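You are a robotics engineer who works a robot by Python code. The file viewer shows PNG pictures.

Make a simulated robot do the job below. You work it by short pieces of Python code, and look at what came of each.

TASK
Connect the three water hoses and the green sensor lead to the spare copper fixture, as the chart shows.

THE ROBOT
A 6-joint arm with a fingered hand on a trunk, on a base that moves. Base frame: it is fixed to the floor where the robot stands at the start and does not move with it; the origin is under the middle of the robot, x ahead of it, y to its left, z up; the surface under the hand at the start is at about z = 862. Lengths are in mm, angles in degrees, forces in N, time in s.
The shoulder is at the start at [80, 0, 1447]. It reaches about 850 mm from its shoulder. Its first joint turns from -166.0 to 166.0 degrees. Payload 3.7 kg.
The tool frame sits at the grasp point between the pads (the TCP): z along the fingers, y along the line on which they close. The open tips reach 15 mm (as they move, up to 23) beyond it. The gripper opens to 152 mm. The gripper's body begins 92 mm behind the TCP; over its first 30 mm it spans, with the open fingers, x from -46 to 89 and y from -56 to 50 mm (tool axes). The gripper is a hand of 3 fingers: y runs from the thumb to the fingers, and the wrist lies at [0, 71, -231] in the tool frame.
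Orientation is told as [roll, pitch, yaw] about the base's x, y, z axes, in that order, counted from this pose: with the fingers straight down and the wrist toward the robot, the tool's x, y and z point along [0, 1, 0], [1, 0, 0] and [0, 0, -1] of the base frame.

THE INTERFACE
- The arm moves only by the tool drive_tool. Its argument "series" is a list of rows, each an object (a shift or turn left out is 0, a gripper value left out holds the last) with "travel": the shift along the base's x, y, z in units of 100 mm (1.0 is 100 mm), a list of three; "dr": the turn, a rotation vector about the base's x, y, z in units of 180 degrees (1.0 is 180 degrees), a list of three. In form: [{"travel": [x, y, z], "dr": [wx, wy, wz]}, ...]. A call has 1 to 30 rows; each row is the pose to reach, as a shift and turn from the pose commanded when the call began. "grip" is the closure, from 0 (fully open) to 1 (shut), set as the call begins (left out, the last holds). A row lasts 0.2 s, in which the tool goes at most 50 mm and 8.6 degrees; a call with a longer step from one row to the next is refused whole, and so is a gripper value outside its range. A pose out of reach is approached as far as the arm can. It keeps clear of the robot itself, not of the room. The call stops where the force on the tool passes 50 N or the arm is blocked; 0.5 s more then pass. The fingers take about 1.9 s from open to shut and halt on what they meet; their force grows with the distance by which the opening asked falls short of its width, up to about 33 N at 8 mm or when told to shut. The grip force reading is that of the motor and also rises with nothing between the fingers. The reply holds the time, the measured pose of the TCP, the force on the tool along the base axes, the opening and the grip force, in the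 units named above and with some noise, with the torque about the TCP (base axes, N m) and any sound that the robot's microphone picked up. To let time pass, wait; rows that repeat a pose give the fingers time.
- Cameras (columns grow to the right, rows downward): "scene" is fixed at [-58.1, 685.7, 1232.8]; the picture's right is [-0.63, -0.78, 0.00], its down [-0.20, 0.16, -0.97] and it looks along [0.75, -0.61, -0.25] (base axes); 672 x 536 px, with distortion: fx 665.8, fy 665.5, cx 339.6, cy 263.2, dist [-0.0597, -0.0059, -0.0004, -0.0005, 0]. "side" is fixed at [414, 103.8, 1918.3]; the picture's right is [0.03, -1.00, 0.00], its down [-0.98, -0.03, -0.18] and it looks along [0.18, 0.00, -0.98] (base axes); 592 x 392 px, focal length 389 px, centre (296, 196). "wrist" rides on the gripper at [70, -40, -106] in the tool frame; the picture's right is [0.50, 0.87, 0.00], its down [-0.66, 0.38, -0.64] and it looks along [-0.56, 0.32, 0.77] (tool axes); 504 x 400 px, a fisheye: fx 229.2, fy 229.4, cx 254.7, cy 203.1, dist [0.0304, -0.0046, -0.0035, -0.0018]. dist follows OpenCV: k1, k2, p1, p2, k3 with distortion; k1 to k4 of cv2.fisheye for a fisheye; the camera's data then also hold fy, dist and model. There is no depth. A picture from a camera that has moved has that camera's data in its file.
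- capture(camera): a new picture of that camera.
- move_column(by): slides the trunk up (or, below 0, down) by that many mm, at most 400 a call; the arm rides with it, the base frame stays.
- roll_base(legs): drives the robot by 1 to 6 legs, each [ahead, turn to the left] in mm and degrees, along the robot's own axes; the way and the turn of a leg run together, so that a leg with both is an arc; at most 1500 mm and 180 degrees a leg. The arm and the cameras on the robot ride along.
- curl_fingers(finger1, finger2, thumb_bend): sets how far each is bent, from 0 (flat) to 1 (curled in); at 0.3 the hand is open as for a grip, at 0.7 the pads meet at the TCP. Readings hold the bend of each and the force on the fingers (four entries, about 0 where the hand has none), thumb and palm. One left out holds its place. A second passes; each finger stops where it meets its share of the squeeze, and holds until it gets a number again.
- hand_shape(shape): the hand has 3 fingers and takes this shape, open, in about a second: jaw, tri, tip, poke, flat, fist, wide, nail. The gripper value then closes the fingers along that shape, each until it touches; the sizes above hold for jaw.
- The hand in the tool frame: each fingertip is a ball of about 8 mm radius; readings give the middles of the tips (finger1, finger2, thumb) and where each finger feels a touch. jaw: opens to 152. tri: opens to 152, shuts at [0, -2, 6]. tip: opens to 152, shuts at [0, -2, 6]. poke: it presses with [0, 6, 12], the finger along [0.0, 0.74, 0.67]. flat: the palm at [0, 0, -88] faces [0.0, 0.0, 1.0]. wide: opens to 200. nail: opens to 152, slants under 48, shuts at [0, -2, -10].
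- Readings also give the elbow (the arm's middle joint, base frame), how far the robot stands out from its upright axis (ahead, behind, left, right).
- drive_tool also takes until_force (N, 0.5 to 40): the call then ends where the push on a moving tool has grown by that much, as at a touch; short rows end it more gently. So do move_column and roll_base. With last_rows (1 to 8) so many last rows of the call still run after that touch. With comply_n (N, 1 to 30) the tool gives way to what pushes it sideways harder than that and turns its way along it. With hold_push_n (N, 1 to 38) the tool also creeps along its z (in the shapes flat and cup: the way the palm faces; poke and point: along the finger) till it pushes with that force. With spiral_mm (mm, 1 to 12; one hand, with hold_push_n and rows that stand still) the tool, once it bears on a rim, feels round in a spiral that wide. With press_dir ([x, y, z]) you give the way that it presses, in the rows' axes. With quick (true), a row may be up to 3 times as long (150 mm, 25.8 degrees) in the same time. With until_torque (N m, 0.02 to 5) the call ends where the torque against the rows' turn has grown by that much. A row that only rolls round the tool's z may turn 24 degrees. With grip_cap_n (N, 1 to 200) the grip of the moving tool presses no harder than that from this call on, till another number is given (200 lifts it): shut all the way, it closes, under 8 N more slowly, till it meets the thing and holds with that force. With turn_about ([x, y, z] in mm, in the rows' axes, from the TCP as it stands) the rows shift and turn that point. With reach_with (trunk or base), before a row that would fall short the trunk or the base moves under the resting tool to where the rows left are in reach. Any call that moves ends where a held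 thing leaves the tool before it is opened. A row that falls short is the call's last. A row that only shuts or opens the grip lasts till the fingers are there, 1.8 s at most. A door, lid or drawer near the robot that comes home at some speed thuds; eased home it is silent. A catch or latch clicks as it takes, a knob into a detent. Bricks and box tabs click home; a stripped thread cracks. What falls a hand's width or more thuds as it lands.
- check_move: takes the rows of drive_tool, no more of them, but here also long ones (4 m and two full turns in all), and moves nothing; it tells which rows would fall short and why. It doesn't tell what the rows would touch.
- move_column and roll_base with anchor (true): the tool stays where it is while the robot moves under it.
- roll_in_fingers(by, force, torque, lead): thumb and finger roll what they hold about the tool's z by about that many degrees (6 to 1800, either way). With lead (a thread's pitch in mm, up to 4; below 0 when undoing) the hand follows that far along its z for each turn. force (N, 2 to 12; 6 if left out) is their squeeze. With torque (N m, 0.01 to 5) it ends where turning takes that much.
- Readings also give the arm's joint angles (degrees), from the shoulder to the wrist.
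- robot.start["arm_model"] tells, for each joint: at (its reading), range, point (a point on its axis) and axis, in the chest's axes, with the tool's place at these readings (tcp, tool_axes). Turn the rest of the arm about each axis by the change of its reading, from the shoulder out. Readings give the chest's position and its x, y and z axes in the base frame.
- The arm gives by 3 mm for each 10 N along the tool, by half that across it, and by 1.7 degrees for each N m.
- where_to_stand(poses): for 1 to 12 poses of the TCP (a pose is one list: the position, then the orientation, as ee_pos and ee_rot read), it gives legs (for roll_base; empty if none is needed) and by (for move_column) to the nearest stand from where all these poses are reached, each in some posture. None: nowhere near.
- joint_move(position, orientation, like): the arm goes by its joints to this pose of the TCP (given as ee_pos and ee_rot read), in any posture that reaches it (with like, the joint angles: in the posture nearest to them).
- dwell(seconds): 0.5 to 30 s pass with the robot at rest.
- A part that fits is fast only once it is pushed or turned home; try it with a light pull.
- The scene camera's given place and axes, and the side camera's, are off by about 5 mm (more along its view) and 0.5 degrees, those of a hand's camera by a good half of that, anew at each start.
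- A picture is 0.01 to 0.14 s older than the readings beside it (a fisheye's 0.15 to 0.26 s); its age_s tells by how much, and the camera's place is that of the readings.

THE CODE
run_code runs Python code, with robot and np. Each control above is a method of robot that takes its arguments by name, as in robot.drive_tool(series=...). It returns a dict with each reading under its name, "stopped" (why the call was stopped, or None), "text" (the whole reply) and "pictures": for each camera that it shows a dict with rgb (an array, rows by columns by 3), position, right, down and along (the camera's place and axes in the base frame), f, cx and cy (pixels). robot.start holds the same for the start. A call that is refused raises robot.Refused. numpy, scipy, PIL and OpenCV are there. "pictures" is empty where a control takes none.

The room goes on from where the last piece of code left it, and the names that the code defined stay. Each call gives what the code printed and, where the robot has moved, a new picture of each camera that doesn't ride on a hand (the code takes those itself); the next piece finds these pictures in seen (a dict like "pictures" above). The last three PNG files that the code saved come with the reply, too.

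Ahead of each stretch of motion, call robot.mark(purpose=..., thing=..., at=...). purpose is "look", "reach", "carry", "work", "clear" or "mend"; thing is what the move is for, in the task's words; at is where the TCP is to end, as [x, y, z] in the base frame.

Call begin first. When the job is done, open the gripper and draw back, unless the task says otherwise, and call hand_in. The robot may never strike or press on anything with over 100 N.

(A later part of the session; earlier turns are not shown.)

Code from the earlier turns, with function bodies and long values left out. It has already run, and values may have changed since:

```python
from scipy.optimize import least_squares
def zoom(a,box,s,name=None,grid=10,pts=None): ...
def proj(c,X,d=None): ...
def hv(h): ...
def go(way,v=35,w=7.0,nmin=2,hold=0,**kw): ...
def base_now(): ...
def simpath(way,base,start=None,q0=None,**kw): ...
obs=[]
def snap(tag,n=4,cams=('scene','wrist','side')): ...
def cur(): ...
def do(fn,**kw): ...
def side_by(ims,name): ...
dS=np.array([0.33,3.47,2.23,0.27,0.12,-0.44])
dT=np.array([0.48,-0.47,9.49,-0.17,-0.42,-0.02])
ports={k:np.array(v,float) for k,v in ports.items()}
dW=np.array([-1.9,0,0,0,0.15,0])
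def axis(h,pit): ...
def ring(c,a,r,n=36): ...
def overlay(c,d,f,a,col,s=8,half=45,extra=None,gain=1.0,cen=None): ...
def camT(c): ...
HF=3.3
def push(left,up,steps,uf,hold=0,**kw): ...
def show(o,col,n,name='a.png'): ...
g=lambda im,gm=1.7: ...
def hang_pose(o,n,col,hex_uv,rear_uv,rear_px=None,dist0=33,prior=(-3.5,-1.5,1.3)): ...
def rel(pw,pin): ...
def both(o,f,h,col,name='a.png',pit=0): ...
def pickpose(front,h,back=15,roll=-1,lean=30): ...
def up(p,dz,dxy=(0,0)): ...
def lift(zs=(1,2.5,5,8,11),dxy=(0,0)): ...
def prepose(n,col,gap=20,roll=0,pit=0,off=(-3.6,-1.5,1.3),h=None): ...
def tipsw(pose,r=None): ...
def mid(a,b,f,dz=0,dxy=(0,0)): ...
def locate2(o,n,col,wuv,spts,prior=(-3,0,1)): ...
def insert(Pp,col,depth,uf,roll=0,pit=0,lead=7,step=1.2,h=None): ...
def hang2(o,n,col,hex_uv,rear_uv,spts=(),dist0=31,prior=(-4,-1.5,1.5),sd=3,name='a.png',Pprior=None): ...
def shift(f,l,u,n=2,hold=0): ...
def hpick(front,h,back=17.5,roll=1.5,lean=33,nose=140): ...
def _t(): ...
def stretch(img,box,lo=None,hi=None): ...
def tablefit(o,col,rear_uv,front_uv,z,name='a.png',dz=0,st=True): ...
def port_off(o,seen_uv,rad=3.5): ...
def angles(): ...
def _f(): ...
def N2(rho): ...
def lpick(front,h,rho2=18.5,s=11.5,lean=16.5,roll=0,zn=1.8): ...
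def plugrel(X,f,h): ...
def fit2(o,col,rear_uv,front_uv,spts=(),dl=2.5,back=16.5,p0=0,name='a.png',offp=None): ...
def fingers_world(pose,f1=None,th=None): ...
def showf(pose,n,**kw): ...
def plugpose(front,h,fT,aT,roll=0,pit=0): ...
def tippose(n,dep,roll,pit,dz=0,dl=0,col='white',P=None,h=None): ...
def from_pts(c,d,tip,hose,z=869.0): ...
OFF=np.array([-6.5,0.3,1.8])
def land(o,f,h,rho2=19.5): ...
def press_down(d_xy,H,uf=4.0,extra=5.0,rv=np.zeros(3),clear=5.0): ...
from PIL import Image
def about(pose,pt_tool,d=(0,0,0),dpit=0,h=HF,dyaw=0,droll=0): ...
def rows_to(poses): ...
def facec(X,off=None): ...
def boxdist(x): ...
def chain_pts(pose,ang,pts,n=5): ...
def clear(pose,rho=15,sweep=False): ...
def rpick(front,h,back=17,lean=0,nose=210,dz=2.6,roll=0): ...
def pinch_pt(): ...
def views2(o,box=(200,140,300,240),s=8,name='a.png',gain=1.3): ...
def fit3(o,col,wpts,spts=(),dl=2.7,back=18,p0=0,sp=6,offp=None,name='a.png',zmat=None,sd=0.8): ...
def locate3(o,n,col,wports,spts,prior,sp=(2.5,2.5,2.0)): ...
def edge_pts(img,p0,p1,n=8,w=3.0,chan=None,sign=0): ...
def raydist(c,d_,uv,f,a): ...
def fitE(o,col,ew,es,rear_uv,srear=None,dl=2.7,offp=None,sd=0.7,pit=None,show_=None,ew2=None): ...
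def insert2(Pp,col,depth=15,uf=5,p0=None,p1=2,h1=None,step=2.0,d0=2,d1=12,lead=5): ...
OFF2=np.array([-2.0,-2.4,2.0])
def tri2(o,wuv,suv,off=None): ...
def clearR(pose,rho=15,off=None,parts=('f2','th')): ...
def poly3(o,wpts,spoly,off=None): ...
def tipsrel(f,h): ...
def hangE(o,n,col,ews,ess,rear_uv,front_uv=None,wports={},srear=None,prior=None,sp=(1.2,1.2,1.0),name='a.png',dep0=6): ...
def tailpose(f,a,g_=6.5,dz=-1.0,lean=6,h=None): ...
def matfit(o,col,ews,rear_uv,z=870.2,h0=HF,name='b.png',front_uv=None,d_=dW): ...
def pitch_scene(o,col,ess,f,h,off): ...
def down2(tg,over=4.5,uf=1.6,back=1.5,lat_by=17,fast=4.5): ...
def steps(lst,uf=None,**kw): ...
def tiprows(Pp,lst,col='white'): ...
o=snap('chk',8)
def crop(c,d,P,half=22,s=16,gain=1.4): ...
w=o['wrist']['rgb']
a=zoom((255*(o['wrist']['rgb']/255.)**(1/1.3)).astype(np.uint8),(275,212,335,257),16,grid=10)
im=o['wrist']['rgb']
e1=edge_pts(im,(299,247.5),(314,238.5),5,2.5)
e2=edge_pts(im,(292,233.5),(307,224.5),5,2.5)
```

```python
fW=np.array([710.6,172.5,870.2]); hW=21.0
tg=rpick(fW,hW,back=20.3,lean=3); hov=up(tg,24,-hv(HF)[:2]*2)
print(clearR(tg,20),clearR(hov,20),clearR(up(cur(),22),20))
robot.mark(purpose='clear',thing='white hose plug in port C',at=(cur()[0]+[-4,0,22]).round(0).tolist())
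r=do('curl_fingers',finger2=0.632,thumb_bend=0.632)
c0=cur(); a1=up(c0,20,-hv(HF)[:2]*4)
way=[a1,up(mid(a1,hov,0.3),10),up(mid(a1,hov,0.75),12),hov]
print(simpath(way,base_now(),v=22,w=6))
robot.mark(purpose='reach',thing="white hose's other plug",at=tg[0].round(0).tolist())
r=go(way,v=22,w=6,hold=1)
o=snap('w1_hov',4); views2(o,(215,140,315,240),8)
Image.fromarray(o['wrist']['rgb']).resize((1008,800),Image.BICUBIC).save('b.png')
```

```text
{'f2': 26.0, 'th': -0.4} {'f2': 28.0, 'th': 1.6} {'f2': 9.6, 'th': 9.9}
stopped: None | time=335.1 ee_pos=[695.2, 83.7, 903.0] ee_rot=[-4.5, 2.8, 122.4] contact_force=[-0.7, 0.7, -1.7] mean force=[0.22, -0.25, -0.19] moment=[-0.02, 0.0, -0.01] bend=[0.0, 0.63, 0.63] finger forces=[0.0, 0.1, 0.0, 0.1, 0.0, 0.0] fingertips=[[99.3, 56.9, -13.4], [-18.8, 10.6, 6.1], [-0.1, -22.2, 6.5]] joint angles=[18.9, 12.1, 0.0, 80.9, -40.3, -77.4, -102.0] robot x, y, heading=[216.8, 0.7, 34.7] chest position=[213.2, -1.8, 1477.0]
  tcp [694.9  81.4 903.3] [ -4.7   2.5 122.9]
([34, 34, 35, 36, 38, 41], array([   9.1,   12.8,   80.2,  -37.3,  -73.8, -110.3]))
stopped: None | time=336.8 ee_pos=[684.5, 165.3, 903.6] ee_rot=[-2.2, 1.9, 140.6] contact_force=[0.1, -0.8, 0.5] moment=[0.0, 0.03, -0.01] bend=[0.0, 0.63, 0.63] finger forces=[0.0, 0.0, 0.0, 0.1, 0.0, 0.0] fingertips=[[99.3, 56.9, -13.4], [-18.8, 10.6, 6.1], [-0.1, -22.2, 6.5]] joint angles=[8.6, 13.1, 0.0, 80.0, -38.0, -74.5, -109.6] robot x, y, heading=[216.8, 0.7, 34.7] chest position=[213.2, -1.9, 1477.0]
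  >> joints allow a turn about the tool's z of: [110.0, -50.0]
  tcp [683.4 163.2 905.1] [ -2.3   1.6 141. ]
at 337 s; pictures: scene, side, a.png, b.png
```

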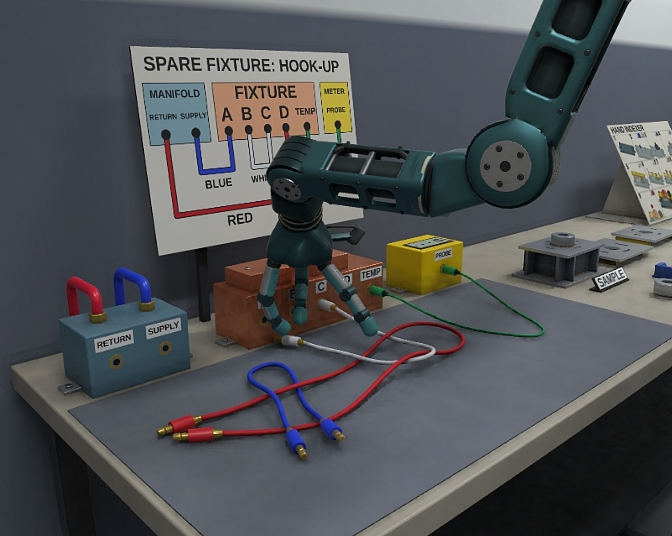

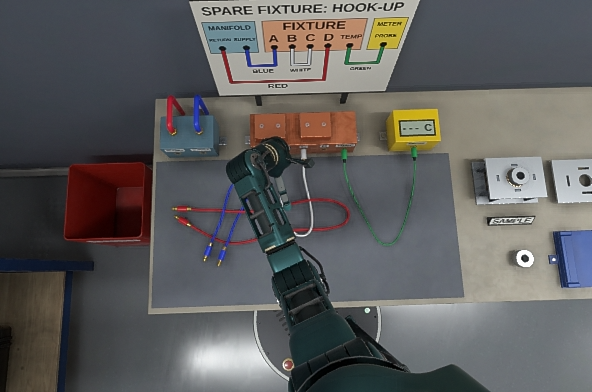

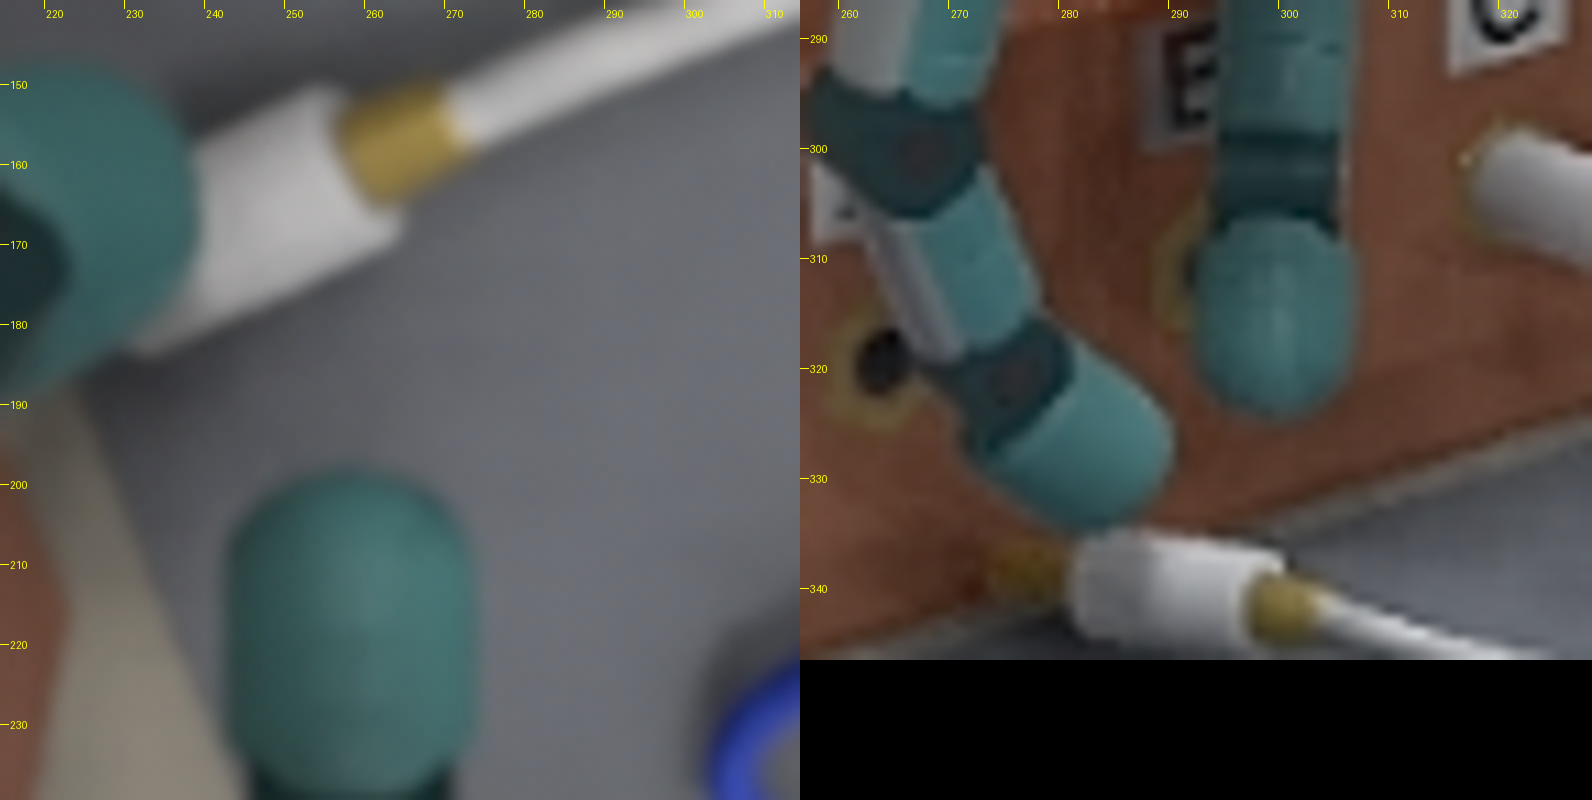

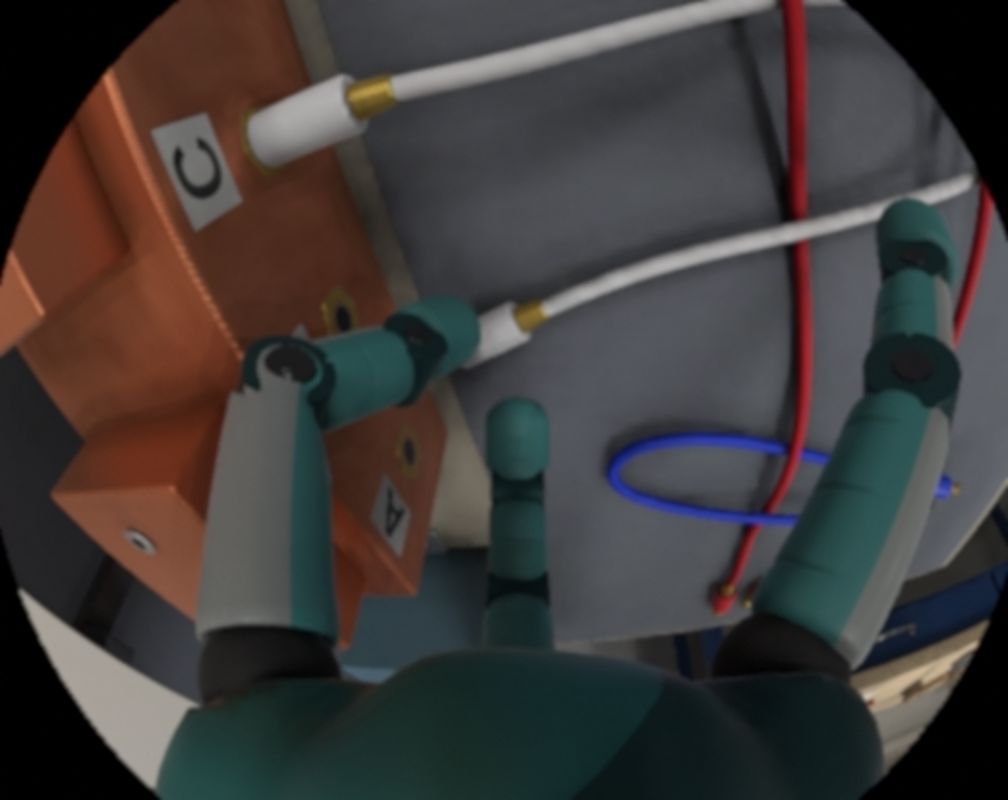

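```python
im=o['wrist']['rgb']
e1=edge_pts(im,(238,182),(261,171),7,2.5); e2=edge_pts(im,(242,157),(252,151.5),4,2.5)
print(e1.round(1),e2.round(1))
fW,hW=matfit(o,'white',[e1,e2],(258.8,159.8),h0=20)
print(port_off(o,{'A':(204,225.5),'B':(171.5,159)},2.5))
for ln in (3,6,8,10):
    tg=rpick(fW,hW-1.5,back=20.3,lean=ln); print(ln,tg[0].round(1),clearR(tg,20),clearR(up(tg,24),20),clearR(up(tg,10),15))
def crop(c,d,P,half=22,s=16,gain=1.4):
    u=proj(c,P,d)[0].round().astype(int)
    return zoom((255*(c['rgb']/255.)**(1/gain)).astype(np.uint8),(u[0]-half,u[1]-half,u[0]+half,u[1]+half),s,grid=10)
side_by([crop(o['scene'],dS,ports['C']-hv(HF)*12,18,16),crop(o['scene'],dS,ports['TEMP']-hv(HF)*12,18,16),crop(o['scene'],dS,ports['PROBE']-hv(HF)*12,18,16)],'a.png')
side_by([crop(o['wrist'],dW,ports['C']+OFF2-hv(HF)*12,36,11),crop(obs[-2]['wrist'],dW,ports['TEMP']+OFF2-hv(HF)*12,36,11)],'c.png')
```

```text
[[237.9 181.9]
 [241.7 179.9]
 [245.5 178. ]
 [249.5 176.4]
 [253.3 174.6]
 [257.2 172.8]
 [261.  170.9]] [[241.7 156.5]
 [245.2 154.8]
 [248.6 153.2]
 [252.1 151.6]]
front [709.5 172.3 870.2] heading 21.0 dr 0.1 rms 0.28 face coords [-18.7  36.7 -30.6]
offset [-2.3 -4.8  4.9] [ 0.1 -0.2 -0.1  0.2 -0.4 -0.8  0.8]
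[-2.3 -4.8  4.9]
3 [683.2 163.  878.4] {'f2': 26.0, 'th': 1.8} {'f2': 26.0, 'th': 1.8} {'f2': 26.6, 'th': 3.6}
6 [683.  162.9 878. ] {'f2': 28.3, 'th': 4.1} {'f2': 28.3, 'th': 4.1} {'f2': 28.9, 'th': 5.9}
8 [682.8 162.8 877.7] {'f2': 29.5, 'th': 5.7} {'f2': 29.5, 'th': 5.7} {'f2': 30.4, 'th': 7.5}
10 [682.6 162.8 877.4] {'f2': 30.0, 'th': 7.2} {'f2': 30.0, 'th': 7.3} {'f2': 31.2, 'th': 9.0}
at 337 s; pictures: b.png, a.png, c.png
```

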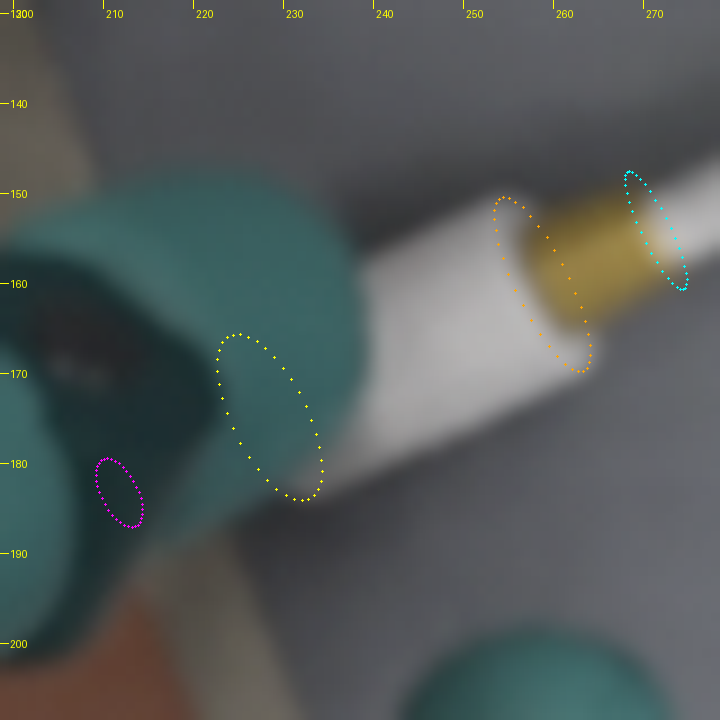

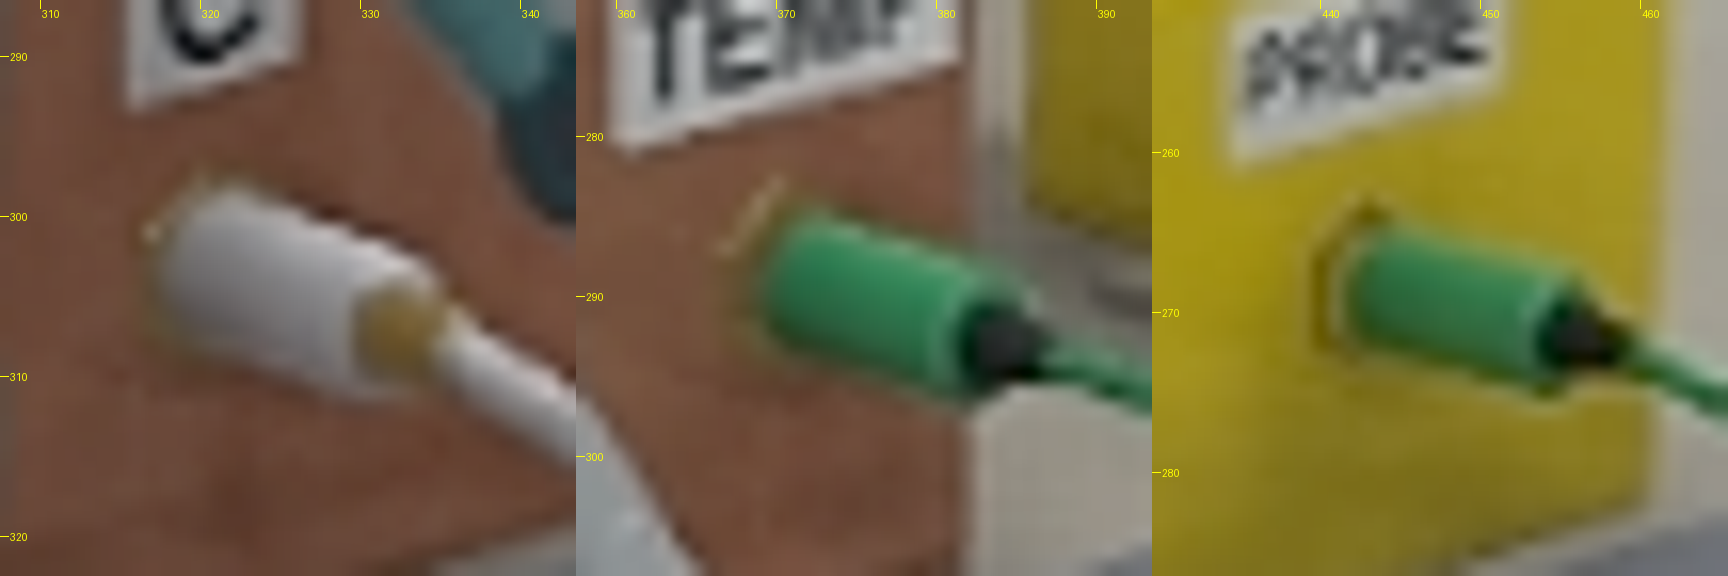

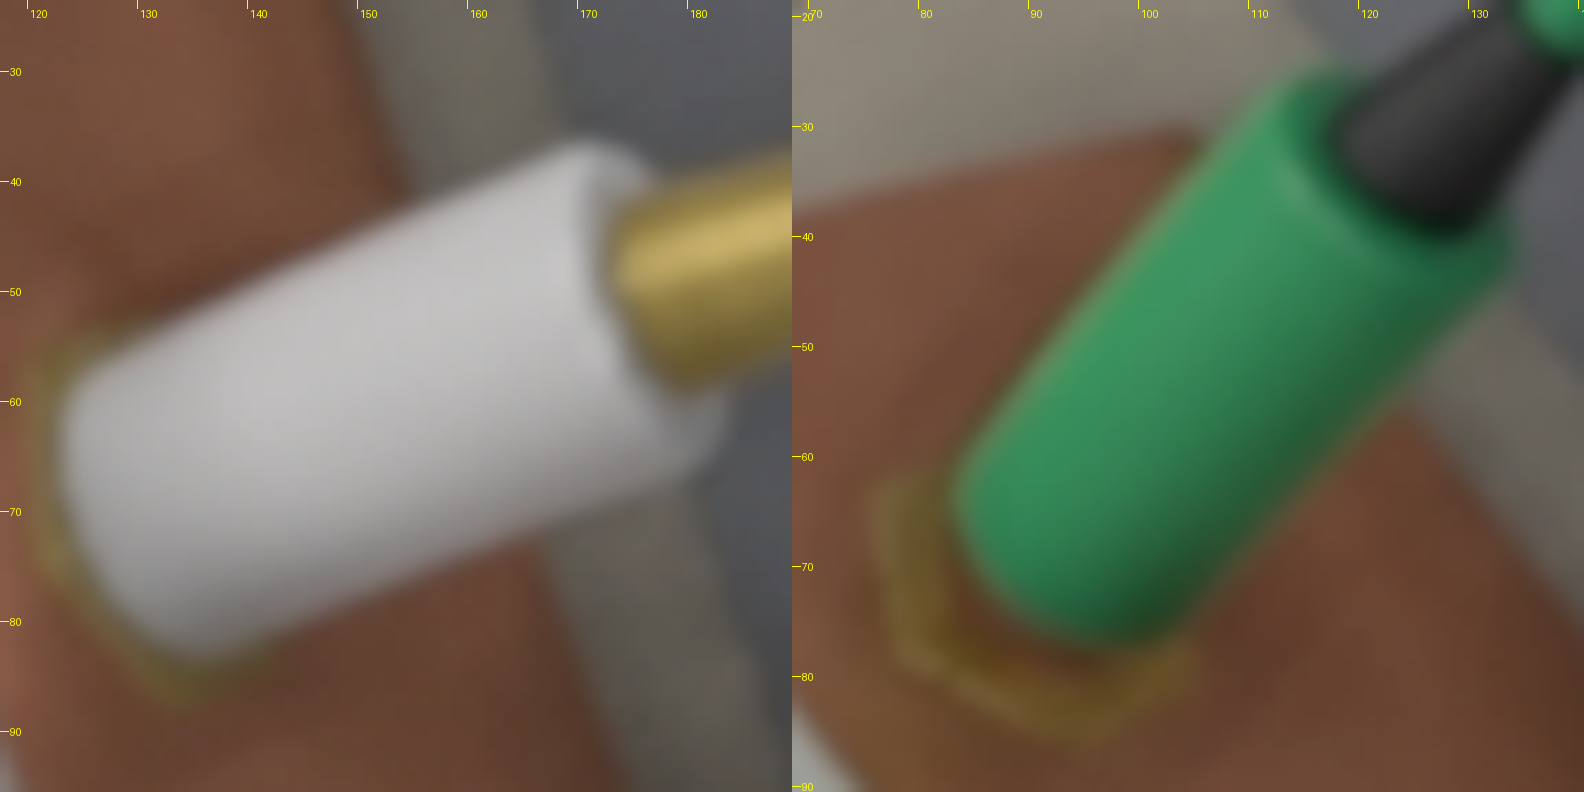

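```python
oT=obs[-2]; oC=o
def enh(img,box,s,lo=None,hi=None,mode='rgb'):
    x0,y0,x1,y1=box; I=img.astype(float)
    if mode=='y': g_=I[...,1]-0.45*I[...,0]-0.5*I[...,2]; sub=g_[y0:y1,x0:x1]; lo=np.percentile(sub,2) if lo is None else lo; hi=np.percentile(sub,70) if hi is None else hi; I=np.repeat(np.clip((g_-lo)/(hi-lo),0,1)[...,None]*255,3,2)
    else: I=np.clip((I-(lo or 20))/((hi or 140)-(lo or 20)),0,1)*255
    return zoom(I.astype(np.uint8),box,s,grid=10)
side_by([enh(oT['wrist']['rgb'],(70,50,112,92),18),enh(oT['wrist']['rgb'],(70,50,112,92),18,lo=-5,hi=22,mode='y')],'a.png')
side_by([enh(oC['wrist']['rgb'],(112,48,154,92),18),enh(oC['wrist']['rgb'],(112,48,154,92),18,lo=-5,hi=22,mode='y')],'b.png')
side_by([enh(oT['wrist']['rgb'],(130,122,172,164),18),enh(oT['wrist']['rgb'],(130,122,172,164),18,lo=-5,hi=22,mode='y')],'c.png')
```

```text
at 337 s; pictures: a.png, b.png, c.png
```

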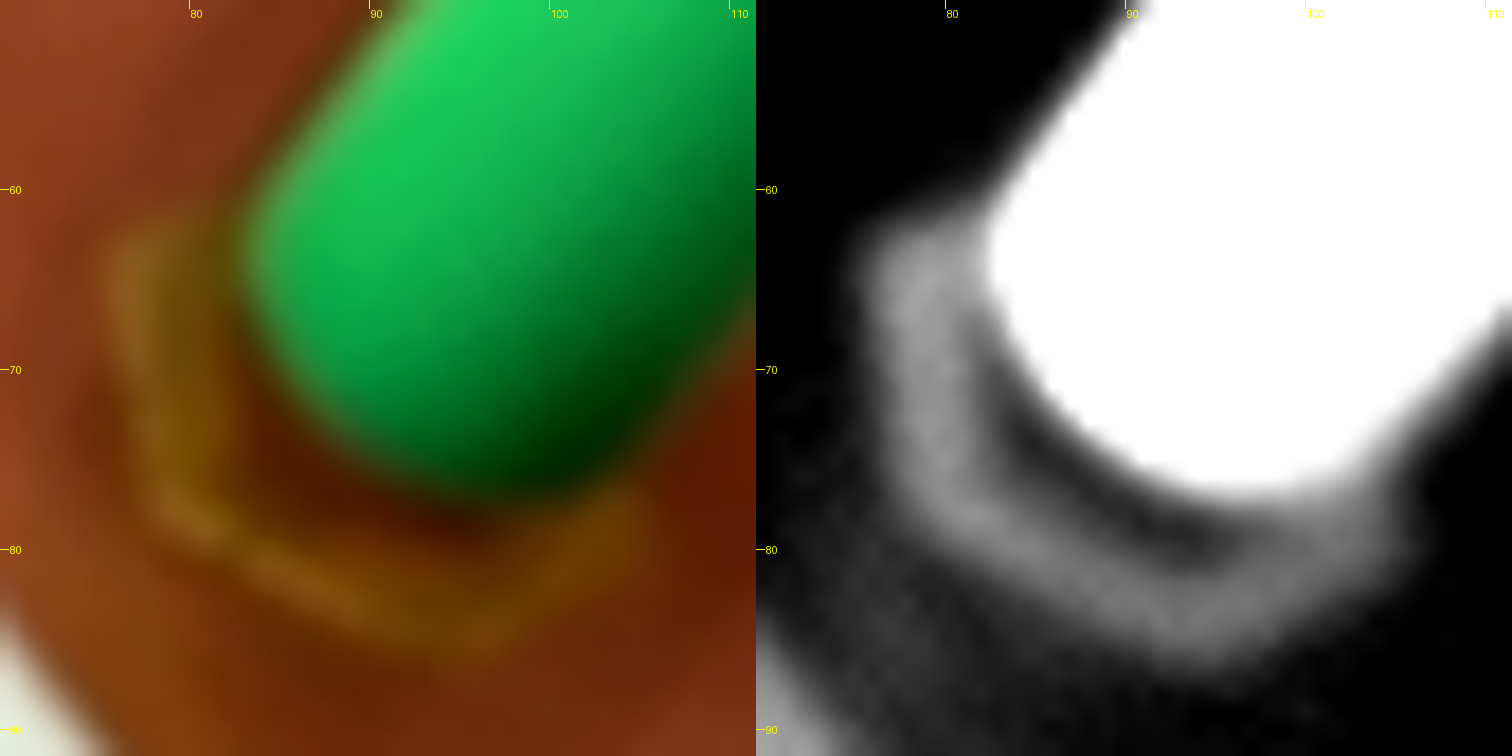

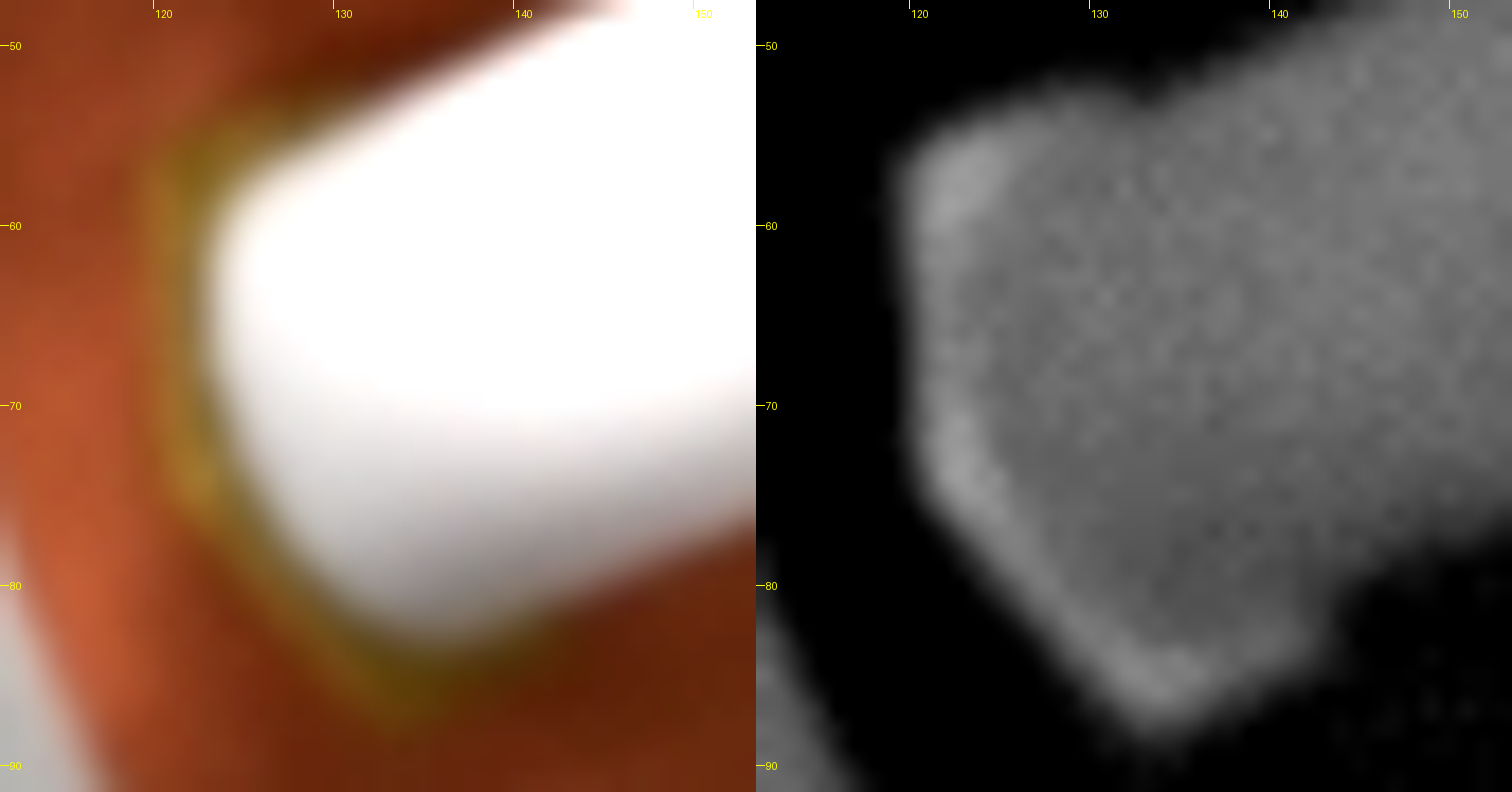

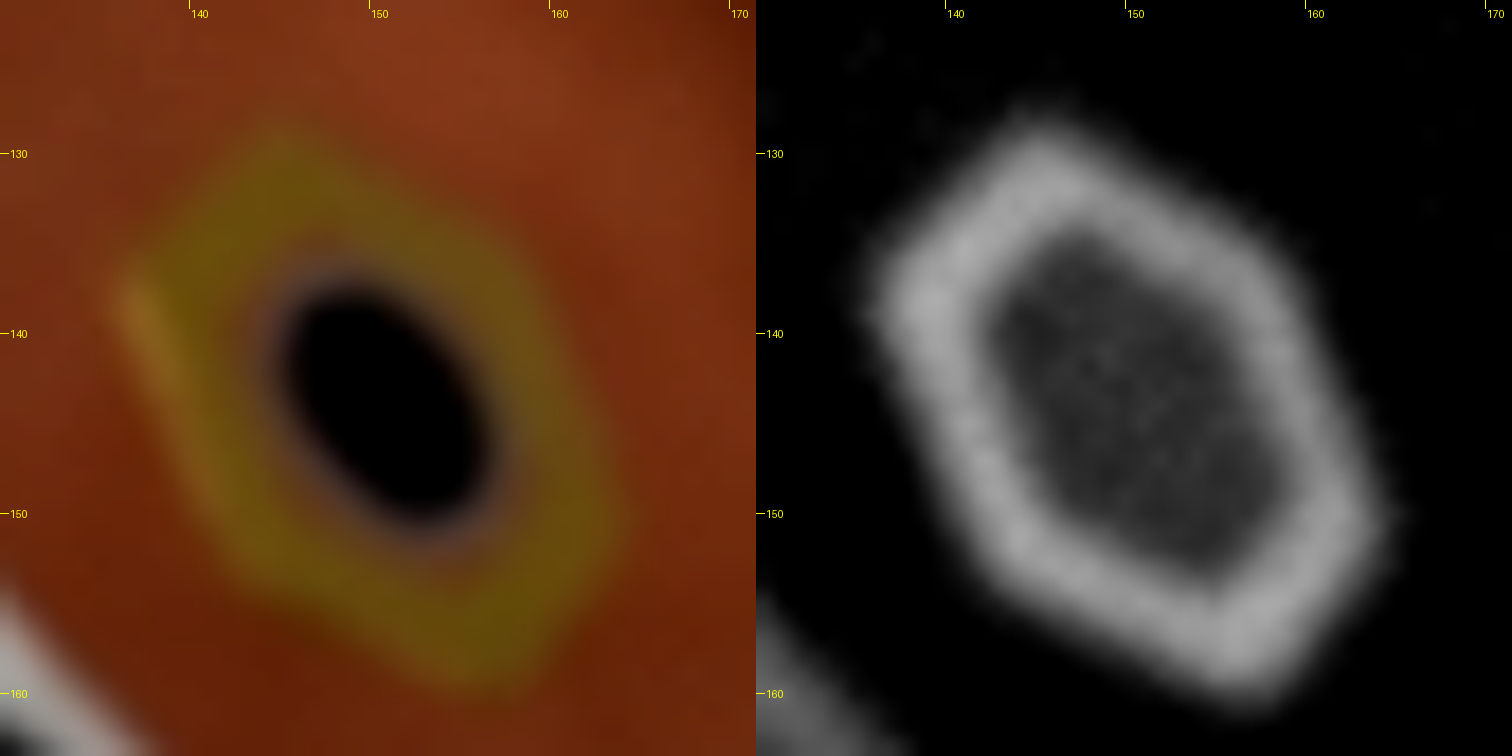

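```python
def gapfit(c,n,verts,arc,sides,prior,Rfix=None,d=dW):
    a=hv(HF); l=hv(HF+90); z=np.array([0,0,1.])
    ray0=None
    def res(q):
        P=ports[n]+q[:3]; Rr=q[3]; r_=q[4]; g=q[5]; ax=axis(q[6],q[7])
        V=np.array([P+Rr*(np.cos(t)*l+np.sin(t)*z) for t in np.radians(30+60*np.arange(6))]); uv=proj(c,V,d)
        R=[(q[:3]-prior)/2.0,[(q[6]-HF)/1.5,(q[7]-0.5)/1.5]]
        if Rfix: R.append([(Rr-Rfix)/.15])
        for v in verts: R.append((uv[np.argmin(np.linalg.norm(uv-v,axis=1))]-v)/.5)
        if arc is not None:
            f=P-ax*g; cir=proj(c,ring(f,ax,r_,) if False else np.array([f+r_*(np.cos(t)*np.cross(z,ax)+np.sin(t)*np.cross(ax,np.cross(z,ax))) for t in np.linspace(0,2*np.pi,1441)]),d); cc=proj(c,f,d)[0]
            for u in arc:
                k=np.argmin(np.linalg.norm(cir-u,axis=1)); R.append([(np.linalg.norm(u-cc)-np.linalg.norm(cir[k]-cc))/.3])
            R.append([(raydist(c,d,u,f,ax)-r_)/.15 for u in sides])
        else: R.append([r_-7,g])
        return np.concatenate(R)
    s=least_squares(res,np.r_[prior,10,7,1,HF,0.5],diff_step=1e-3); print(n,'off',s.x[:3].round(1),'Rhex %.2f r %.2f gap %.2f head %.1f pitch %.1f rms %.2f'%(*s.x[3:],np.std(s.fun))); return s.x
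gapfit(oT['wrist'],'D',[(145,127.7),(135.5,138),(142.5,154),(156.5,161.3),(165,150.5),(158.5,134.5)],None,None,OFF2)
imT=oT['wrist']['rgb']; chG=(-1,1,0)
arcT=np.vstack([edge_pts(imT,(83,66),(86,71),2,2,chG),edge_pts(imT,(88,73.5),(92,76),2,2,chG),edge_pts(imT,(95,77.3),(99,77.5),2,2,chG)])
sidT=np.vstack([edge_pts(imT,(87,55),(107,30),6,2.5,chG),edge_pts(imT,(107,72),(127,50.5),6,2.5,chG)])
print(arcT.round(1),sidT.round(1))
gapfit(oT['wrist'],'TEMP',[(75.5,63),(77.5,78.5),(94.5,87),(106.5,80.5)],arcT,sidT,OFF2)
imC=oC['wrist']['rgb']
arcC=np.vstack([edge_pts(imC,(123,63),(123.5,69),2,2),edge_pts(imC,(125,74),(128,79),2,2),edge_pts(imC,(131,82),(135,83.5),2,2)])
sidC=np.vstack([edge_pts(imC,(135,52.5),(165,38.5),6,2.5),edge_pts(imC,(147,79.5),(175,68),6,2.5)])
print(arcC.round(1),sidC.round(1))
gapfit(oC['wrist'],'C',[(119,56),(120.5,75),(133.5,88.5),(143.5,83)],arcC,sidC,OFF2)
```

```text
D off [-0.8 -2.8  2.9] Rhex 10.66 r 7.00 gap 0.00 head 3.3 pitch 0.5 rms 1.12
[[83.7 65.6]
 [86.4 70.8]
 [88.3 73.1]
 [92.1 75.8]
 [95.  76.8]
 [99.  77.1]] [[ 87.8  55.7]
 [ 91.7  50.6]
 [ 95.6  45.5]
 [ 99.7  40.6]
 [103.8  35.6]
 [108.   30.8]
 [106.7  71.7]
 [110.8  67.5]
 [114.8  63.2]
 [118.7  58.9]
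 [122.8  54.6]
 [126.7  50.3]]
TEMP off [-0.8 -2.5  3.1] Rhex 10.78 r 7.23 gap 4.06 head 2.6 pitch 0.2 rms 0.56
[[123.4  63. ]
 [123.9  69. ]
 [125.5  73.7]
 [128.5  78.7]
 [131.2  81.3]
 [135.2  83. ]] [[134.9  52.3]
 [140.9  49.5]
 [146.9  46.8]
 [152.9  43.9]
 [159.1  41.4]
 [165.2  38.9]
 [146.8  79. ]
 [152.4  76.8]
 [158.   74.4]
 [163.7  72.3]
 [169.3  70.1]
 [175.   68.1]]
C off [-0.7 -2.6  2.8] Rhex 10.60 r 7.58 gap 0.67 head 3.2 pitch 0.2 rms 0.62
at 337 s; pictures: none, as the robot has not moved
```

```python
q=gapfit(oC['wrist'],'C',[(119,56),(120.5,75),(133.5,88.5),(143.5,83)],arcC,sidC,OFF2)
P=ports['C']+q[:3]; ax=axis(q[6],q[7]); f=P-ax*q[5]
side_by([overlay(oC['wrist'],dW,f,ax,'white',s=12,half=48,gain=1.2,extra=[(f-ax*36,4.5,'cyan'),(f-ax*26,4.5,'red')],cen=np.array([160,58]))],'a.png')
print(proj(oC['wrist'],f-ax*26,dW), proj(oC['scene'],f-ax*36-q[:3],dS))
# gap at the hang snapshot
oh=[x for x in obs if x['tag']=='w2_hang13'][0]
side_by([enh(oh['wrist']['rgb'],(200,180,245,225),17),enh(oh['wrist']['rgb'],(200,180,245,225),17,lo=-5,hi=22,mode='y')],'b.png')
```

```text
C off [-0.7 -2.6  2.8] Rhex 10.60 r 7.58 gap 0.67 head 3.2 pitch 0.2 rms 0.62
[[178.2  50.4]] [[336.5 308.5]]
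at 337 s; pictures: a.png, b.png
```

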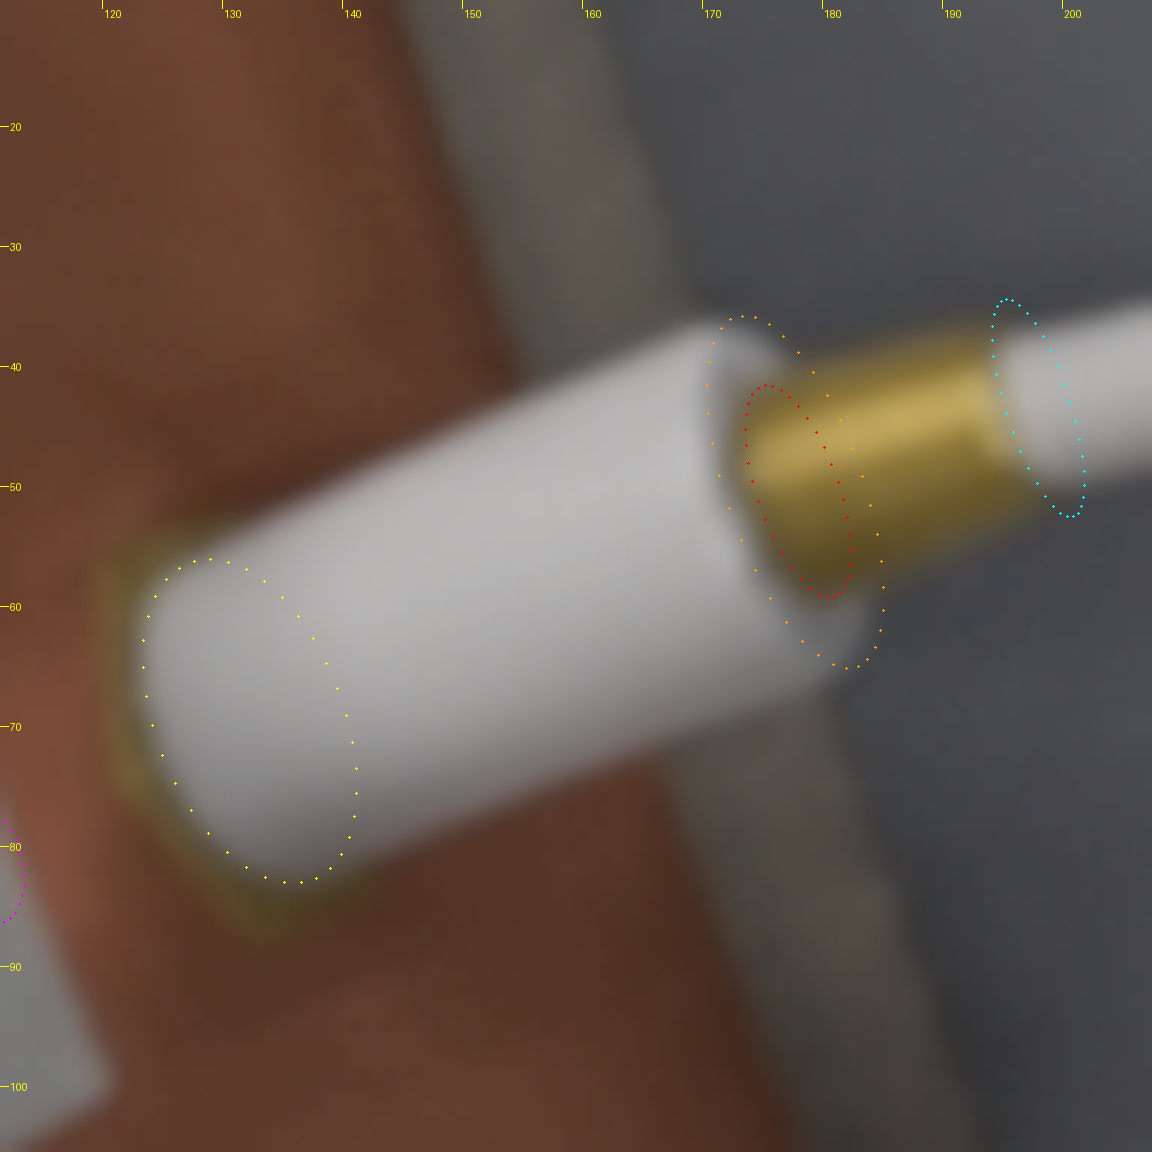

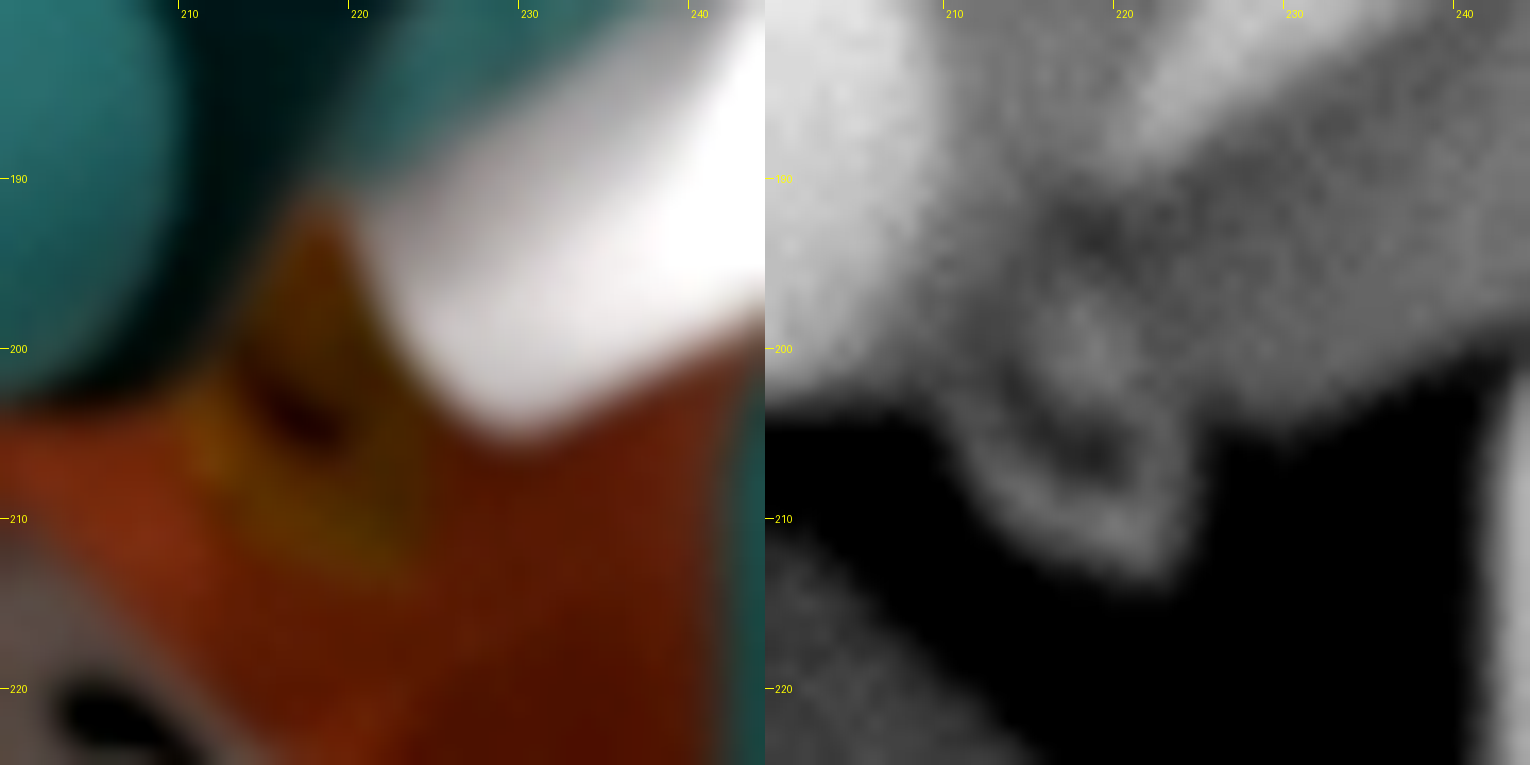

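```python
tg=rpick(fW,hW-1.5,back=20.3,lean=7)
r=down2(tg,back=1.1)
print(r.get('touch'))
o=snap('w1_down',4); views2(o,(200,140,300,230),8)
tipsrel(fW,hW)
```

```text
stopped: None | time=339.5 ee_pos=[683.6, 162.2, 877.9] ee_rot=[-5.7, 3.5, 139.1] contact_force=[0.4, 0.5, -0.1] moment=[0.02, 0.02, 0.0] bend=[0.0, 0.63, 0.63] finger forces=[0.0, 0.0, 0.0, 0.1, 0.0, 0.1] fingertips=[[100.4, 58.1, -13.1], [-18.8, 10.6, 6.1], [-0.1, -22.2, 6.5]] joint angles=[8.6, 11.1, 0.0, 76.5, -40.4, -68.2, -102.3] robot x, y, heading=[216.8, 0.7, 34.7] chest position=[213.5, -1.8, 1477.0]
  >> joints allow a turn about the tool's z of: [290.0, -50.0]
  >> a touch in row 9; it went on from row 14
  tcp [683.6 161.1 877.9] [ -5.8   3.4 139.5]
None
f1 [573.6 121.9 877.3] [-144.9    1.6    7.1]
f2 [688.3 182.5 873.1] [-16.2  17.1   2.9]
th [701.2 147.  872.8] [-16.8 -20.6   2.6]
at 340 s; pictures: scene, side, a.png
```

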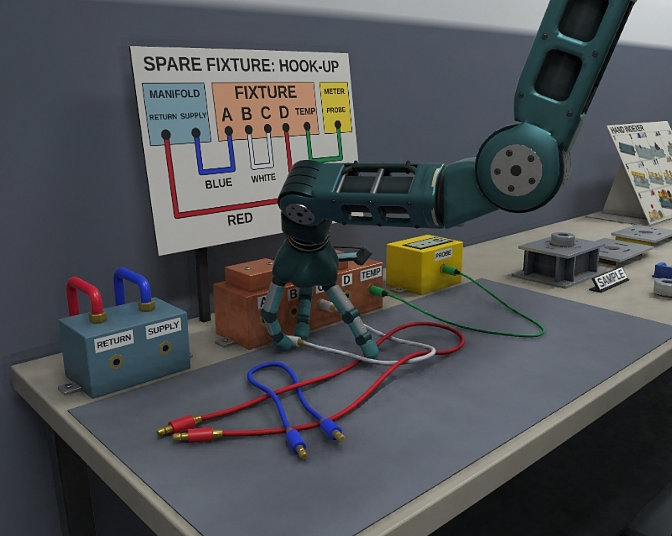

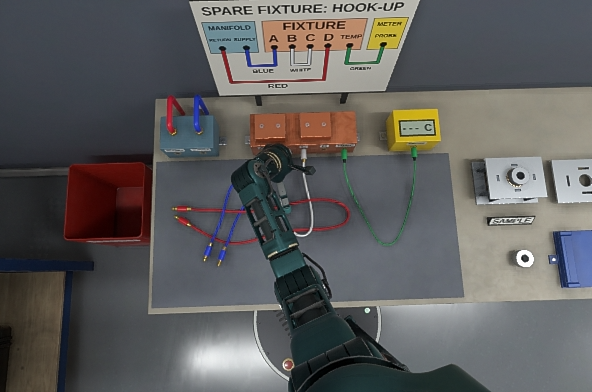

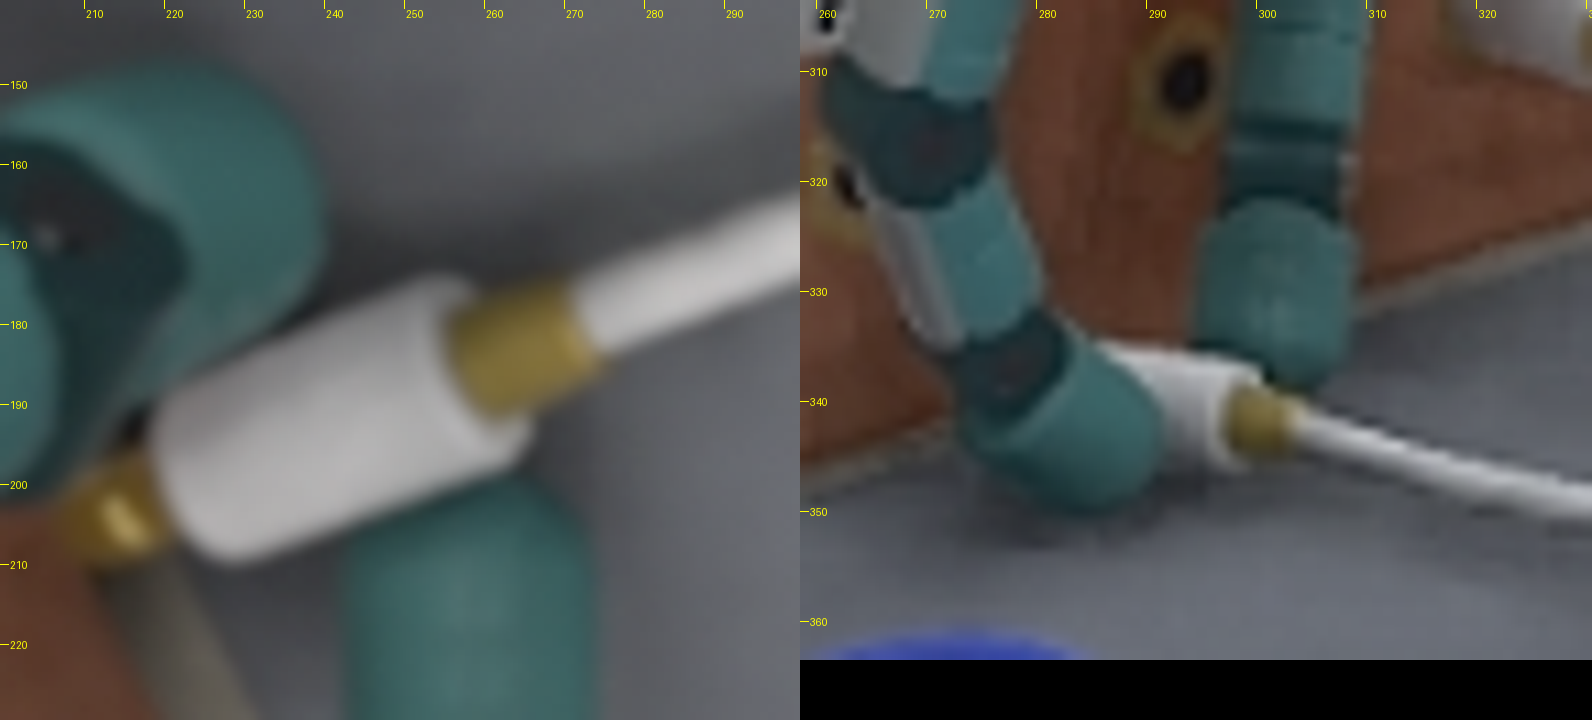

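```python
im=o['wrist']['rgb']; sc=o['scene']['rgb']
e1=edge_pts(im,(233,209.3),(260,198.7),7,2.5); e2=edge_pts(im,(238,180.3),(250,175),4,2.5)
f2_,h2_=matfit(o,'white',[e1,e2],(259.3,185.2),h0=21)
tipsrel(f2_,h2_)
# compare with the last good pinch
print([ (k,x['tag']) for k,x in enumerate(obs) if k>135])
```

```text
front [709.6 172.  870.2] heading 19.7 dr 0.2 rms 0.23 face coords [-18.6  36.5 -30.6]
f1 [573.6 121.9 877.3] [-144.9   -1.4    7.1]
f2 [688.3 182.5 873.1] [-16.6  17.    2.9]
th [701.2 147.  872.8] [-16.3 -20.7   2.6]
[(136, 'w2_closed6'), (137, 'w2_closed6b'), (138, 'w2_closed7'), (139, 'w2_pre7'), (140, 'w2_in7'), (141, 'w2_in8'), (142, 'w2_in9'), (143, 'w2_hover8'), (144, 'w2_closed8'), (145, 'w2_pre8'), (146, 'w2_pre8b'), (147, 'w2_in10'), (148, 'w2_in11'), (149, 'w2_in12'), (150, 'w2_hang12'), (151, 'w2_hang13'), (152, 'w2_tail'), (153, 'w2_tailgrip'), (154, 'w2_push1'), (155, 'w2_push2'), (156, 'w2_push3'), (157, 'w2_push4'), (158, 'w2_push5'), (159, 'w2_pull'), (160, 'chk'), (161, 'w1_hov'), (162, 'w1_down')]
at 340 s; pictures: b.png
```

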